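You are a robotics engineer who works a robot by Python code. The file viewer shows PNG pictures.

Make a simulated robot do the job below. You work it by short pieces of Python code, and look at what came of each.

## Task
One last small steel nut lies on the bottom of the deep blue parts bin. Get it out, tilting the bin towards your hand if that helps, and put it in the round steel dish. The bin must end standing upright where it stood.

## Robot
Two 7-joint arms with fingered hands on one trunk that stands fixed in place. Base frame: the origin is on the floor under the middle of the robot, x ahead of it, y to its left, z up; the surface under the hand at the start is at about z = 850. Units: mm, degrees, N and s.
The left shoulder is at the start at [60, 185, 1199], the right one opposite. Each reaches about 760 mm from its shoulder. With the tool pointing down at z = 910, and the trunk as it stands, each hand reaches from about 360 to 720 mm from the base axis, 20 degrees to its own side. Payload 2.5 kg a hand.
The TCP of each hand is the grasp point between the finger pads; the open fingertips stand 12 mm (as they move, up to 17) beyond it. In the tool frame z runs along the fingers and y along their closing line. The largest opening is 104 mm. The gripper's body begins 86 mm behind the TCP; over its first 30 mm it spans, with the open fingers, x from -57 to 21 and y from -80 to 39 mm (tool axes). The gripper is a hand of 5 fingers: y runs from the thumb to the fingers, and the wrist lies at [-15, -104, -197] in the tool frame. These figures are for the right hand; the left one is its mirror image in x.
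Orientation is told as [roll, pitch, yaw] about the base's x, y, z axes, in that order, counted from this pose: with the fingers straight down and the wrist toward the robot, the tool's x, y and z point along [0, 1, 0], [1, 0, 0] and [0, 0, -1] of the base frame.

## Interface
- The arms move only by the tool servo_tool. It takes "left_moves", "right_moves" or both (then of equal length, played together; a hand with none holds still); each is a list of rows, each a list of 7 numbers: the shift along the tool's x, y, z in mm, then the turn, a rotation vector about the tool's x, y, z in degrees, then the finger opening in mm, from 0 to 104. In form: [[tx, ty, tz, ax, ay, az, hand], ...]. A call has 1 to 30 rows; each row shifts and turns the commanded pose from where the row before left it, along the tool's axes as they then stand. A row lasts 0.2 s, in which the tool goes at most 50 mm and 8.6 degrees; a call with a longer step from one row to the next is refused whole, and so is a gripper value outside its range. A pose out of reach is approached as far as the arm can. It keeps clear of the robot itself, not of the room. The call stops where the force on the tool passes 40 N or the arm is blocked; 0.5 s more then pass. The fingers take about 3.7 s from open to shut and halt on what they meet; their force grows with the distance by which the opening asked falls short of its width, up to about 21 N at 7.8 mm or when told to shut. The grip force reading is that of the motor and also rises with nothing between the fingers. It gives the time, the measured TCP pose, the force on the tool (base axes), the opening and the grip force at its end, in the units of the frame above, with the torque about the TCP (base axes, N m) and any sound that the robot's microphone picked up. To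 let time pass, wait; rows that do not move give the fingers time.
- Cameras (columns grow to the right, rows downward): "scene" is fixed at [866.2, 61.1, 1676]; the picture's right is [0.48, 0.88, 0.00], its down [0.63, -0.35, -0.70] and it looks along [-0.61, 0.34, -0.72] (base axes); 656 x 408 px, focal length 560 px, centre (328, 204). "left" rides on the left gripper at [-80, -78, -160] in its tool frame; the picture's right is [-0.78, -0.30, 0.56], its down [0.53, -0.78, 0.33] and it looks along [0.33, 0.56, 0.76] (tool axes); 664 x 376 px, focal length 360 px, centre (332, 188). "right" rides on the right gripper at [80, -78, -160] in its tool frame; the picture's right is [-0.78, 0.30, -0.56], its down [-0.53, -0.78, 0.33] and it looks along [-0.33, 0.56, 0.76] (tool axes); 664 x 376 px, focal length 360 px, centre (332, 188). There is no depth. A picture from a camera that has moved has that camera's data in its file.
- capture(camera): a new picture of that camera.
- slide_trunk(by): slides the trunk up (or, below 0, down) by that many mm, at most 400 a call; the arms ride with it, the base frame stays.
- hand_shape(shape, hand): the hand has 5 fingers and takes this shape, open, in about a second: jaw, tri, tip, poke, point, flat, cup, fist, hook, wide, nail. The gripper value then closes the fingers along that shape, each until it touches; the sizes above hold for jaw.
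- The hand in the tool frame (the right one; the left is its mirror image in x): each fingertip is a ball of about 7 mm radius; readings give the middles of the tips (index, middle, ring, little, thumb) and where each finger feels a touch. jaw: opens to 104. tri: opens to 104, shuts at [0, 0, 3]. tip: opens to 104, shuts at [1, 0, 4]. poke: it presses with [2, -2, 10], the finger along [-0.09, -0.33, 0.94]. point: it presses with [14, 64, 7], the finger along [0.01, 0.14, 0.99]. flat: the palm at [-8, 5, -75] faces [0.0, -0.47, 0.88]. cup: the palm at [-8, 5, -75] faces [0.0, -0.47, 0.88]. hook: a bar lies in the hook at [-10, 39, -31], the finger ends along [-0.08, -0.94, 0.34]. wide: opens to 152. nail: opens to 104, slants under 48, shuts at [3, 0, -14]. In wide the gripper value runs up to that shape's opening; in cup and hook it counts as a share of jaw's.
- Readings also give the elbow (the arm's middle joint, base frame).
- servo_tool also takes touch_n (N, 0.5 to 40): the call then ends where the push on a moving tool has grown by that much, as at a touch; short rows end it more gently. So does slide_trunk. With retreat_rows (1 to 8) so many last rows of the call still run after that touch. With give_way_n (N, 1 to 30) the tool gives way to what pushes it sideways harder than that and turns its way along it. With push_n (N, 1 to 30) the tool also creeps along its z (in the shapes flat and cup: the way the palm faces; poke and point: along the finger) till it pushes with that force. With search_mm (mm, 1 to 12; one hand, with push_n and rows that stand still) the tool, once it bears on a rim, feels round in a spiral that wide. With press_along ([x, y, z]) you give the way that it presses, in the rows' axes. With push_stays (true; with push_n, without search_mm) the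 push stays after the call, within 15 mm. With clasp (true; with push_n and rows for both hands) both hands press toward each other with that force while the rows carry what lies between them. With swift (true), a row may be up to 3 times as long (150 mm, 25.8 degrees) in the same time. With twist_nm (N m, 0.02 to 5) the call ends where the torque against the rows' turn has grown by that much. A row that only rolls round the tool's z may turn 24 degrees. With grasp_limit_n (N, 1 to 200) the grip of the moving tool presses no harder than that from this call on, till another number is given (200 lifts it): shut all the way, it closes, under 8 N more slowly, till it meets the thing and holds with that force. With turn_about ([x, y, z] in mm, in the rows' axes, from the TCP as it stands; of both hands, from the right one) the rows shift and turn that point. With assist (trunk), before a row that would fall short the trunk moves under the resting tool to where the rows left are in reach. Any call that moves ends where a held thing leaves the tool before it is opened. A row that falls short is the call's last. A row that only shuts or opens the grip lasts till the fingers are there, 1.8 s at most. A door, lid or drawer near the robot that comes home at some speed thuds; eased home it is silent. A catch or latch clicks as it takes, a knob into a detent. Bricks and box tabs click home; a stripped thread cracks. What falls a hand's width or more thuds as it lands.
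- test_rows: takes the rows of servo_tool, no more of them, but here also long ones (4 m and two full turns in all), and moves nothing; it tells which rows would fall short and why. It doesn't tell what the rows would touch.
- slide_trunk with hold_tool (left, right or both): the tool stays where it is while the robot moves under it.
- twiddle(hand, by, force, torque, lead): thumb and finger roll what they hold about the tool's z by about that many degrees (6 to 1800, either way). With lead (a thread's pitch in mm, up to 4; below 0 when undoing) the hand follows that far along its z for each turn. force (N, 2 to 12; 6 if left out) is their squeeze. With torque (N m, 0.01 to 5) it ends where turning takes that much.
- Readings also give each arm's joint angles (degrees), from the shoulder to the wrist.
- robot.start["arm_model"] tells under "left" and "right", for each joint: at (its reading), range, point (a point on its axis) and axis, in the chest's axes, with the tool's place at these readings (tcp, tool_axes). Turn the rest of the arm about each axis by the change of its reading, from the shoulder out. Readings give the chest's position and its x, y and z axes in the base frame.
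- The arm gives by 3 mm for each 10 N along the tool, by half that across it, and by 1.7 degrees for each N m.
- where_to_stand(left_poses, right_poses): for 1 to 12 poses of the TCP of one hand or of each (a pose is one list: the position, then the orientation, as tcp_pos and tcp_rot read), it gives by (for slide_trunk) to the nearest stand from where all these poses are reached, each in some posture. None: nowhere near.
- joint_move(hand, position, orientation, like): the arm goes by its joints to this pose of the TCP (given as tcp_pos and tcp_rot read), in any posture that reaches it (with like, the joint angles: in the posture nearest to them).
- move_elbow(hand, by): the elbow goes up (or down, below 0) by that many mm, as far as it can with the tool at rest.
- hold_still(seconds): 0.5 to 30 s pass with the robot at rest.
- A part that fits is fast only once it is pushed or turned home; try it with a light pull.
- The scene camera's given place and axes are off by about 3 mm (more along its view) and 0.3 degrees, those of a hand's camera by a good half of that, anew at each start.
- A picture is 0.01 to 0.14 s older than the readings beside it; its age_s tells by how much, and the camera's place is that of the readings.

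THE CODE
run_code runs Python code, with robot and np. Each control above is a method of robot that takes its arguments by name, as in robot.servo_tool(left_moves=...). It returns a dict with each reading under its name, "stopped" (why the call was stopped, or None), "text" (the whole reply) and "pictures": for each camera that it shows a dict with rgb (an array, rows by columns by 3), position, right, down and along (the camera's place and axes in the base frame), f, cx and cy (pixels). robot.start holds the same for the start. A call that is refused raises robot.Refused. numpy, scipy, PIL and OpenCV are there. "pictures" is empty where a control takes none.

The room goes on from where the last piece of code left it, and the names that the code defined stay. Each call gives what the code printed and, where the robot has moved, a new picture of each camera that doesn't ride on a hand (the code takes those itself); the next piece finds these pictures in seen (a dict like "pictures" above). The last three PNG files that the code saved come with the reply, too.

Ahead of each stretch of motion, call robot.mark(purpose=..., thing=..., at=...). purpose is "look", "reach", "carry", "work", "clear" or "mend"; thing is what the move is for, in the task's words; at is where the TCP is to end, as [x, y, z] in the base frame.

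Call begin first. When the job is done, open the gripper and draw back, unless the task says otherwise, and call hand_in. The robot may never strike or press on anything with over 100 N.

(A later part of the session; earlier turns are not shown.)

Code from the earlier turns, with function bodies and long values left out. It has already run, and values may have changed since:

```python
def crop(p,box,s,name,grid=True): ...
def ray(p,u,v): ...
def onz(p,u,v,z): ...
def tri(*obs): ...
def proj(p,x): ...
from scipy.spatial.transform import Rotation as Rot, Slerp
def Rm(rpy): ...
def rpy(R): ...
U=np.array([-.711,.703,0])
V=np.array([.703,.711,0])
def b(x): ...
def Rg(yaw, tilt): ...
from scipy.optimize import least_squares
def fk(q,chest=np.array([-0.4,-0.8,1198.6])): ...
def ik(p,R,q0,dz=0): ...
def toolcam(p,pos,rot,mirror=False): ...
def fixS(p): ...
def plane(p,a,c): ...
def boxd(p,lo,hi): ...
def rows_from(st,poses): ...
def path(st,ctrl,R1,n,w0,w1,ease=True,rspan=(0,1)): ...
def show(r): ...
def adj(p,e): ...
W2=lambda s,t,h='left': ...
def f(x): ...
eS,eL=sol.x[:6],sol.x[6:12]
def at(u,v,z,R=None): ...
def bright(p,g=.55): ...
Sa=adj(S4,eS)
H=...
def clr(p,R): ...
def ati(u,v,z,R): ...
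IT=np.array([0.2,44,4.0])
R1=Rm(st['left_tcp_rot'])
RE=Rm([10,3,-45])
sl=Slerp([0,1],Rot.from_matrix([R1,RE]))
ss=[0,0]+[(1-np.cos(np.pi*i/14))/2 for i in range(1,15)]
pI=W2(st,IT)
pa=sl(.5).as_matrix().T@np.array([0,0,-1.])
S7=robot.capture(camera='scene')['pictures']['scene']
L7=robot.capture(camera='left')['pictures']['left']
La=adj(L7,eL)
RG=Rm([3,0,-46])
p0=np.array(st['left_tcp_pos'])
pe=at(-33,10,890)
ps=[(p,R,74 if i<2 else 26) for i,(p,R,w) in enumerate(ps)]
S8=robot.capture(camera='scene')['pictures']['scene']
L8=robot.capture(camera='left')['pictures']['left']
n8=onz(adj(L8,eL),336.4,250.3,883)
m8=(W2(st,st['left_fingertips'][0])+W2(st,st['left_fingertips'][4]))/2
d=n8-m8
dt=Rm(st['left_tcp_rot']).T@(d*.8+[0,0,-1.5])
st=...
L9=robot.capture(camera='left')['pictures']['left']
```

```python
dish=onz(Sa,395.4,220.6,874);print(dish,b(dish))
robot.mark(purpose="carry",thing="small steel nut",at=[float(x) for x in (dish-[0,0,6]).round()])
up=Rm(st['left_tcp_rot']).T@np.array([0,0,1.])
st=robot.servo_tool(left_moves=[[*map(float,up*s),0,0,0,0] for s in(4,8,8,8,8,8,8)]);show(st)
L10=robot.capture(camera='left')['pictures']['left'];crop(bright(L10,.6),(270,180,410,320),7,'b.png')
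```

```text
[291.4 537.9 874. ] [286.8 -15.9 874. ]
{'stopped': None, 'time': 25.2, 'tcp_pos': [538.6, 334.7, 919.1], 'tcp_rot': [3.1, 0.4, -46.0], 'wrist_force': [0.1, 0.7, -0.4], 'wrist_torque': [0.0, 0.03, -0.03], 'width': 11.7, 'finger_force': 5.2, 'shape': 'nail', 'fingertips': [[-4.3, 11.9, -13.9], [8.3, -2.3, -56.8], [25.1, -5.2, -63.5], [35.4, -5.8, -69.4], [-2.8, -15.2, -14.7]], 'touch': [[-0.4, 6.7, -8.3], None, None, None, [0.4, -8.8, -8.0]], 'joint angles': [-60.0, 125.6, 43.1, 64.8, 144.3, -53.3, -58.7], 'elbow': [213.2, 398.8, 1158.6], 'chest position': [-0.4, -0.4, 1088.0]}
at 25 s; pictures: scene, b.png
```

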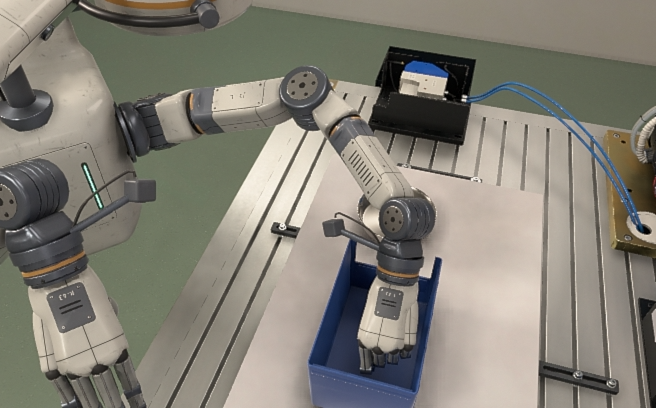

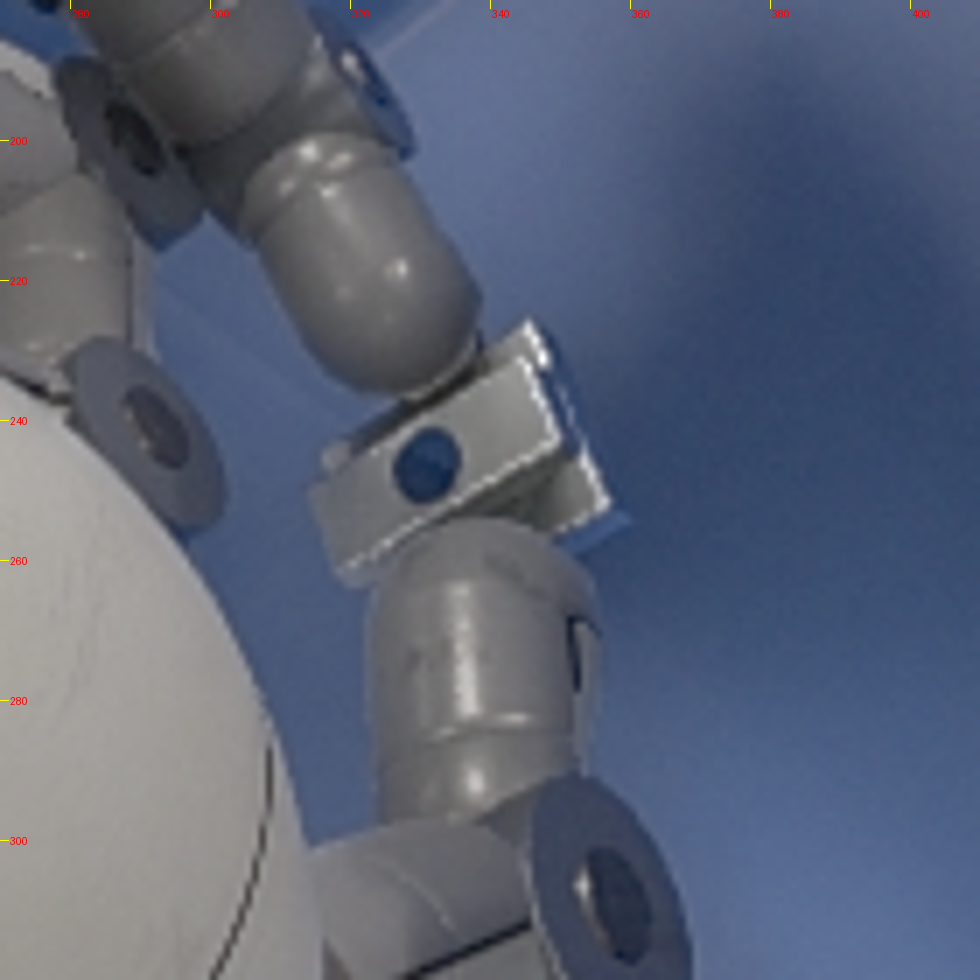

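```python
RP=Rm([2,0,-42])
p0=np.array(st['left_tcp_pos']);pe=at(279,-19,900,RP)
ps=path(st,[p0+[0,0,135]-V*20+U*15,pe+[0,0,170]-U*10,pe],RP,24,0,0)
H['nut']=([-3,0,-8],14)
print([(round(b(p)[0]),round(p[2]),clr(p,R)[0][0]) for p,R,w in ps])
tr=robot.test_rows(left_moves=rows_from(st,ps+[(pe-[0,0,25],RP,0)]))['text'];print(tr)
if 'every row' in tr and min(clr(p,R)[0][0] for p,R,w in ps)>5:
    st=robot.servo_tool(left_moves=rows_from(st,ps));show(st)
    L11=robot.capture(camera='left')['pictures']['left'];crop(L11,(0,0,664,376),2,'b.png',False)
```

```text
[(-32, 921, 8.4), (-31, 926, 9.2), (-29, 934, 10.3), (-25, 944, 11.9), (-19, 957, 15.5), (-9, 970, 24.2), (4, 983, 35.2), (22, 995, 46.3), (43, 1005, 45.8), (68, 1012, 46.1), (96, 1016, 42.1), (125, 1017, 38.7), (154, 1013, 46.8), (182, 1006, 52.5), (207, 995, 55.4), (228, 981, 64.4), (245, 966, 75.9), (258, 949, 87.4), (267, 933, 95.6), (273, 917, 97.7), (276, 904, 99.8), (278, 894, 101.3), (278, 888, 101.9), (278, 885, 102.1)]
every row is in reach
left fingertips at the last pose, as now bent (base frame): [[302.0, 519.0, 873.0], [298.0, 537.0, 916.0], [307.0, 552.0, 923.0], [314.0, 560.0, 929.0], [283.0, 538.0, 874.0]]
{'stopped': None, 'time': 30.3, 'tcp_pos': [296.3, 530.3, 883.7], 'tcp_rot': [1.8, -0.2, -41.9], 'wrist_force': [-0.3, 0.5, -0.5], 'wrist_torque': [0.02, 0.02, -0.02], 'width': 11.7, 'finger_force': 4.7, 'shape': 'nail', 'fingertips': [[-4.3, 11.9, -13.9], [8.3, -2.3, -56.8], [25.1, -5.2, -63.5], [35.4, -5.8, -69.4], [-2.8, -15.2, -14.7]], 'touch': [[1.1, 6.8, -7.6], None, None, None, [0.9, -8.7, -7.9]], 'joint angles': [-15.5, 66.0, 52.1, 71.6, 91.7, -101.5, -71.3], 'elbow': [47.8, 438.9, 993.0], 'chest position': [-0.4, -0.4, 1088.0]}
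at 30 s; pictures: scene, b.png
```

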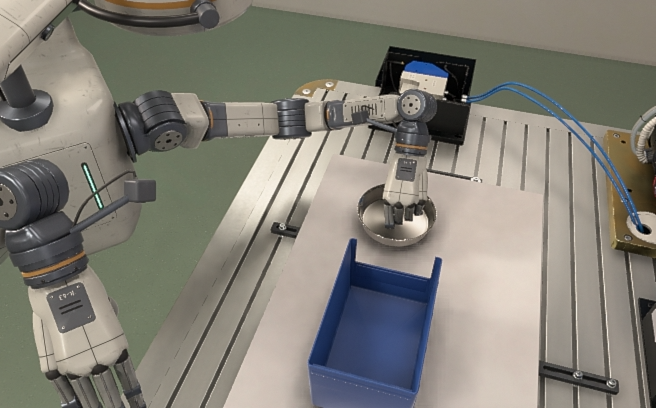

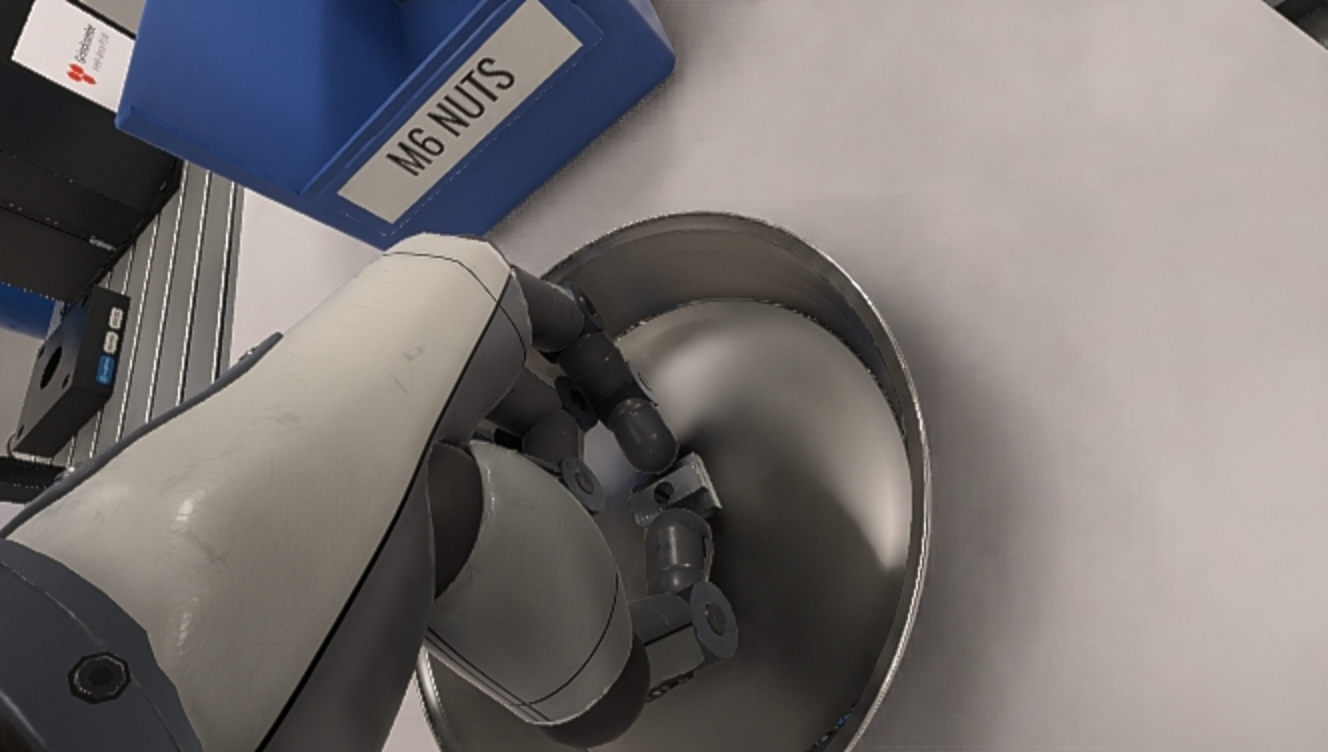

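```python
up=Rm(st['left_tcp_rot']).T@np.array([0,0,1.])
st=robot.servo_tool(left_moves=[[*map(float,-up*s),0,0,0,0] for s in(4,4,3,2,2,2,2,2,2)],touch_n=2);show(st)
L12=robot.capture(camera='left')['pictures']['left'];crop(bright(L12,.6),(270,180,410,320),7,'b.png')
```

```text
{'stopped': "stopped in row 3 (left hand): the force on the tool changed by as much as was asked; the commanded pose now lies on the row's line, as far along as the tool got", 'time': 31.5, 'tcp_pos': [295.9, 530.9, 879.0], 'tcp_rot': [1.9, -0.2, -42.1], 'wrist_force': [0.7, -0.8, 0.4], 'wrist_torque': [0.0, 0.0, 0.0], 'width': 11.7, 'finger_force': 4.4, 'shape': 'nail', 'fingertips': [[-4.3, 11.9, -13.9], [8.3, -2.3, -56.8], [25.1, -5.2, -63.5], [35.4, -5.8, -69.4], [-2.8, -15.2, -14.7]], 'touch': [[-0.4, 6.7, -9.3], None, None, None, [-1.4, -9.0, -9.4]], 'joint angles': [-15.4, 65.5, 51.6, 71.6, 91.4, -101.1, -71.7], 'elbow': [44.0, 434.8, 992.0], 'chest position': [-0.4, -0.4, 1087.9]}
at 31 s; pictures: scene, b.png
```

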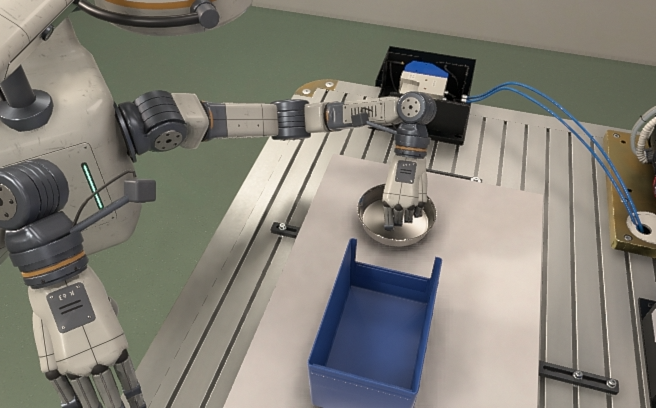

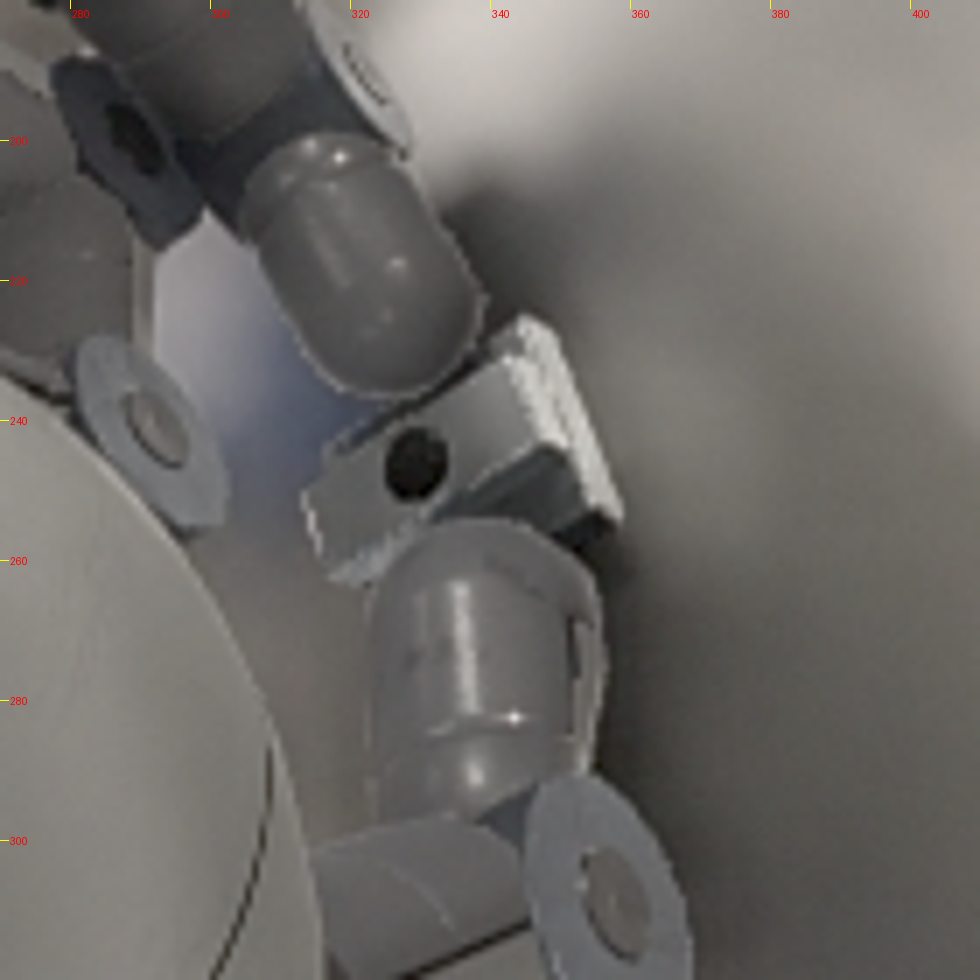

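```python
La=adj(L11,eL)
lp=[(620,338),(680,306),(740,299),(800,313),(860,360),(895,420),(911,500),(905,570)]
sp=[(415,235),(450,175),(500,145),(565,135),(640,153),(700,192),(738,250)]
def g(x):
    o=[np.linalg.norm(onz(La,u/2,v/2,x[2])[:2]-x[:2])-x[3] for u,v in lp]+[np.linalg.norm(onz(Sa,280+u/5,170+v/5,x[2])[:2]-x[:2])-x[3] for u,v in sp]
    return o+list(onz(Sa,395.4,220.6,x[2])[:2]-x[:2])
s=least_squares(g,[291,537,875,60]);print(s.x,s.fun,W2(st,[-3,0,-6.5]))
```

```text
[297.  532.7 882.8  62. ] [-0.1  0.  -0.4 -0.1 -0.1 -0.  -0.1 -0.3  0.3 -0.2  0.9  1.3 -0.7 -1.3  0.7  0.8 -0. ] [293.7 528.5 885.4]
at 31 s; pictures: none, as the robot has not moved
```

```python
p0=np.array(st['left_tcp_pos']);R1=Rm(st['left_tcp_rot']);pe=np.array([262,495,1040.])
ps=[(p0,R1,28)]+path(st,[p0+[0,0,100],pe],Rm([0,0,-35]),12,28,28)
ps=[(p,R,28 if p[2]<915 else 70) for p,R,w in ps]
tr=robot.test_rows(left_moves=rows_from(st,ps))['text'];print(tr)
if 'every row' in tr:
    robot.mark(purpose="clear",thing="small steel nut",at=[float(x) for x in pe])
    st=robot.servo_tool(left_moves=rows_from(st,ps));show(st)
    Sf=robot.capture(camera='scene')['pictures']['scene'];crop(Sf,(280,170,480,408),5,'a.png')
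    Lf=robot.capture(camera='left')['pictures']['left'];crop(Lf,(0,0,664,376),2,'b.png',False)
```

```text
every row is in reach
left fingertips at the last pose, as now bent (base frame): [[271.0, 484.0, 1054.0], [265.0, 503.0, 1097.0], [273.0, 519.0, 1103.0], [279.0, 528.0, 1109.0], [249.0, 501.0, 1055.0]]
{'stopped': None, 'time': 35.2, 'tcp_pos': [262.4, 494.4, 1039.9], 'tcp_rot': [0.1, 0.2, -34.8], 'wrist_force': [-0.1, 0.2, 0.8], 'wrist_torque': [0.01, -0.02, -0.01], 'width': 70.3, 'finger_force': 0.1, 'shape': 'nail', 'fingertips': [[-0.6, 41.4, 1.9], [8.5, -4.0, -48.5], [25.4, -6.6, -55.5], [36.9, -8.6, -62.1], [0.1, -43.2, 2.0]], 'joint angles': [-31.6, 77.2, 83.8, 81.5, 101.3, -115.2, -44.0], 'elbow': [38.3, 451.6, 1052.1], 'chest position': [-0.4, -0.4, 1088.0]}
at 35 s; pictures: scene, a.png, b.png
```

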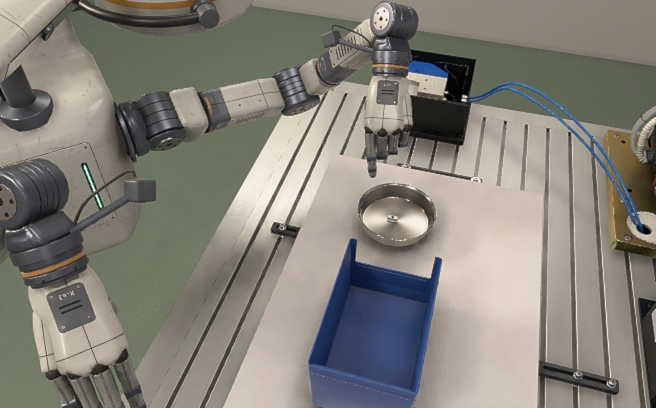

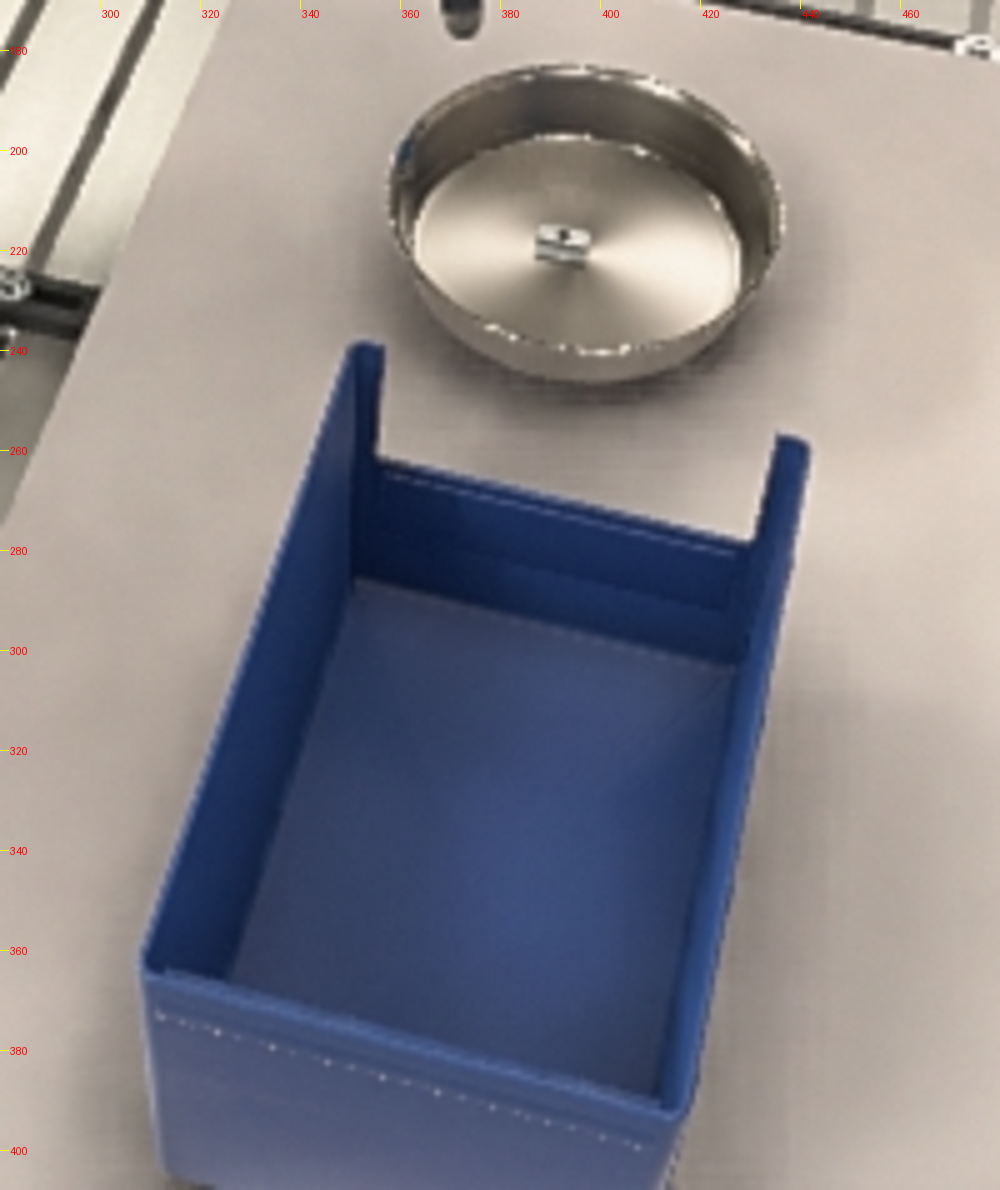

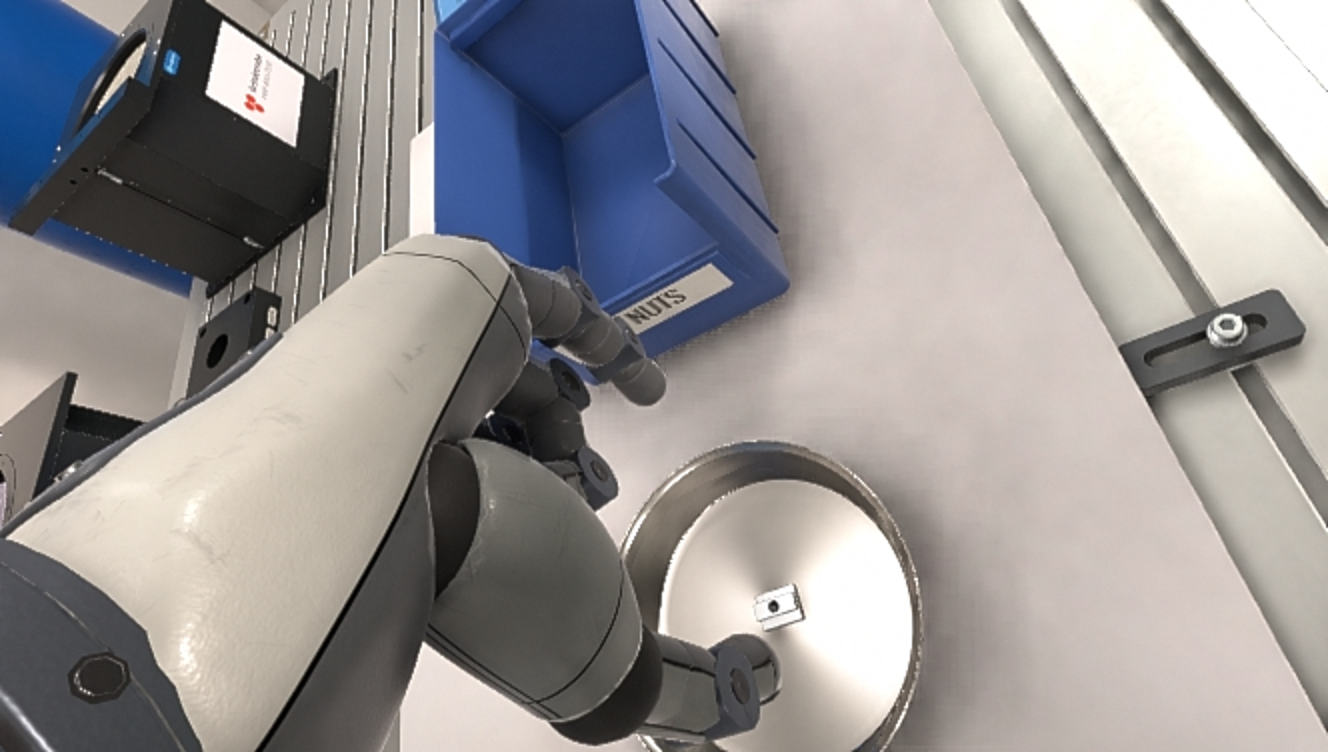

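Request:
hand_in()

```text
Handed in.
```

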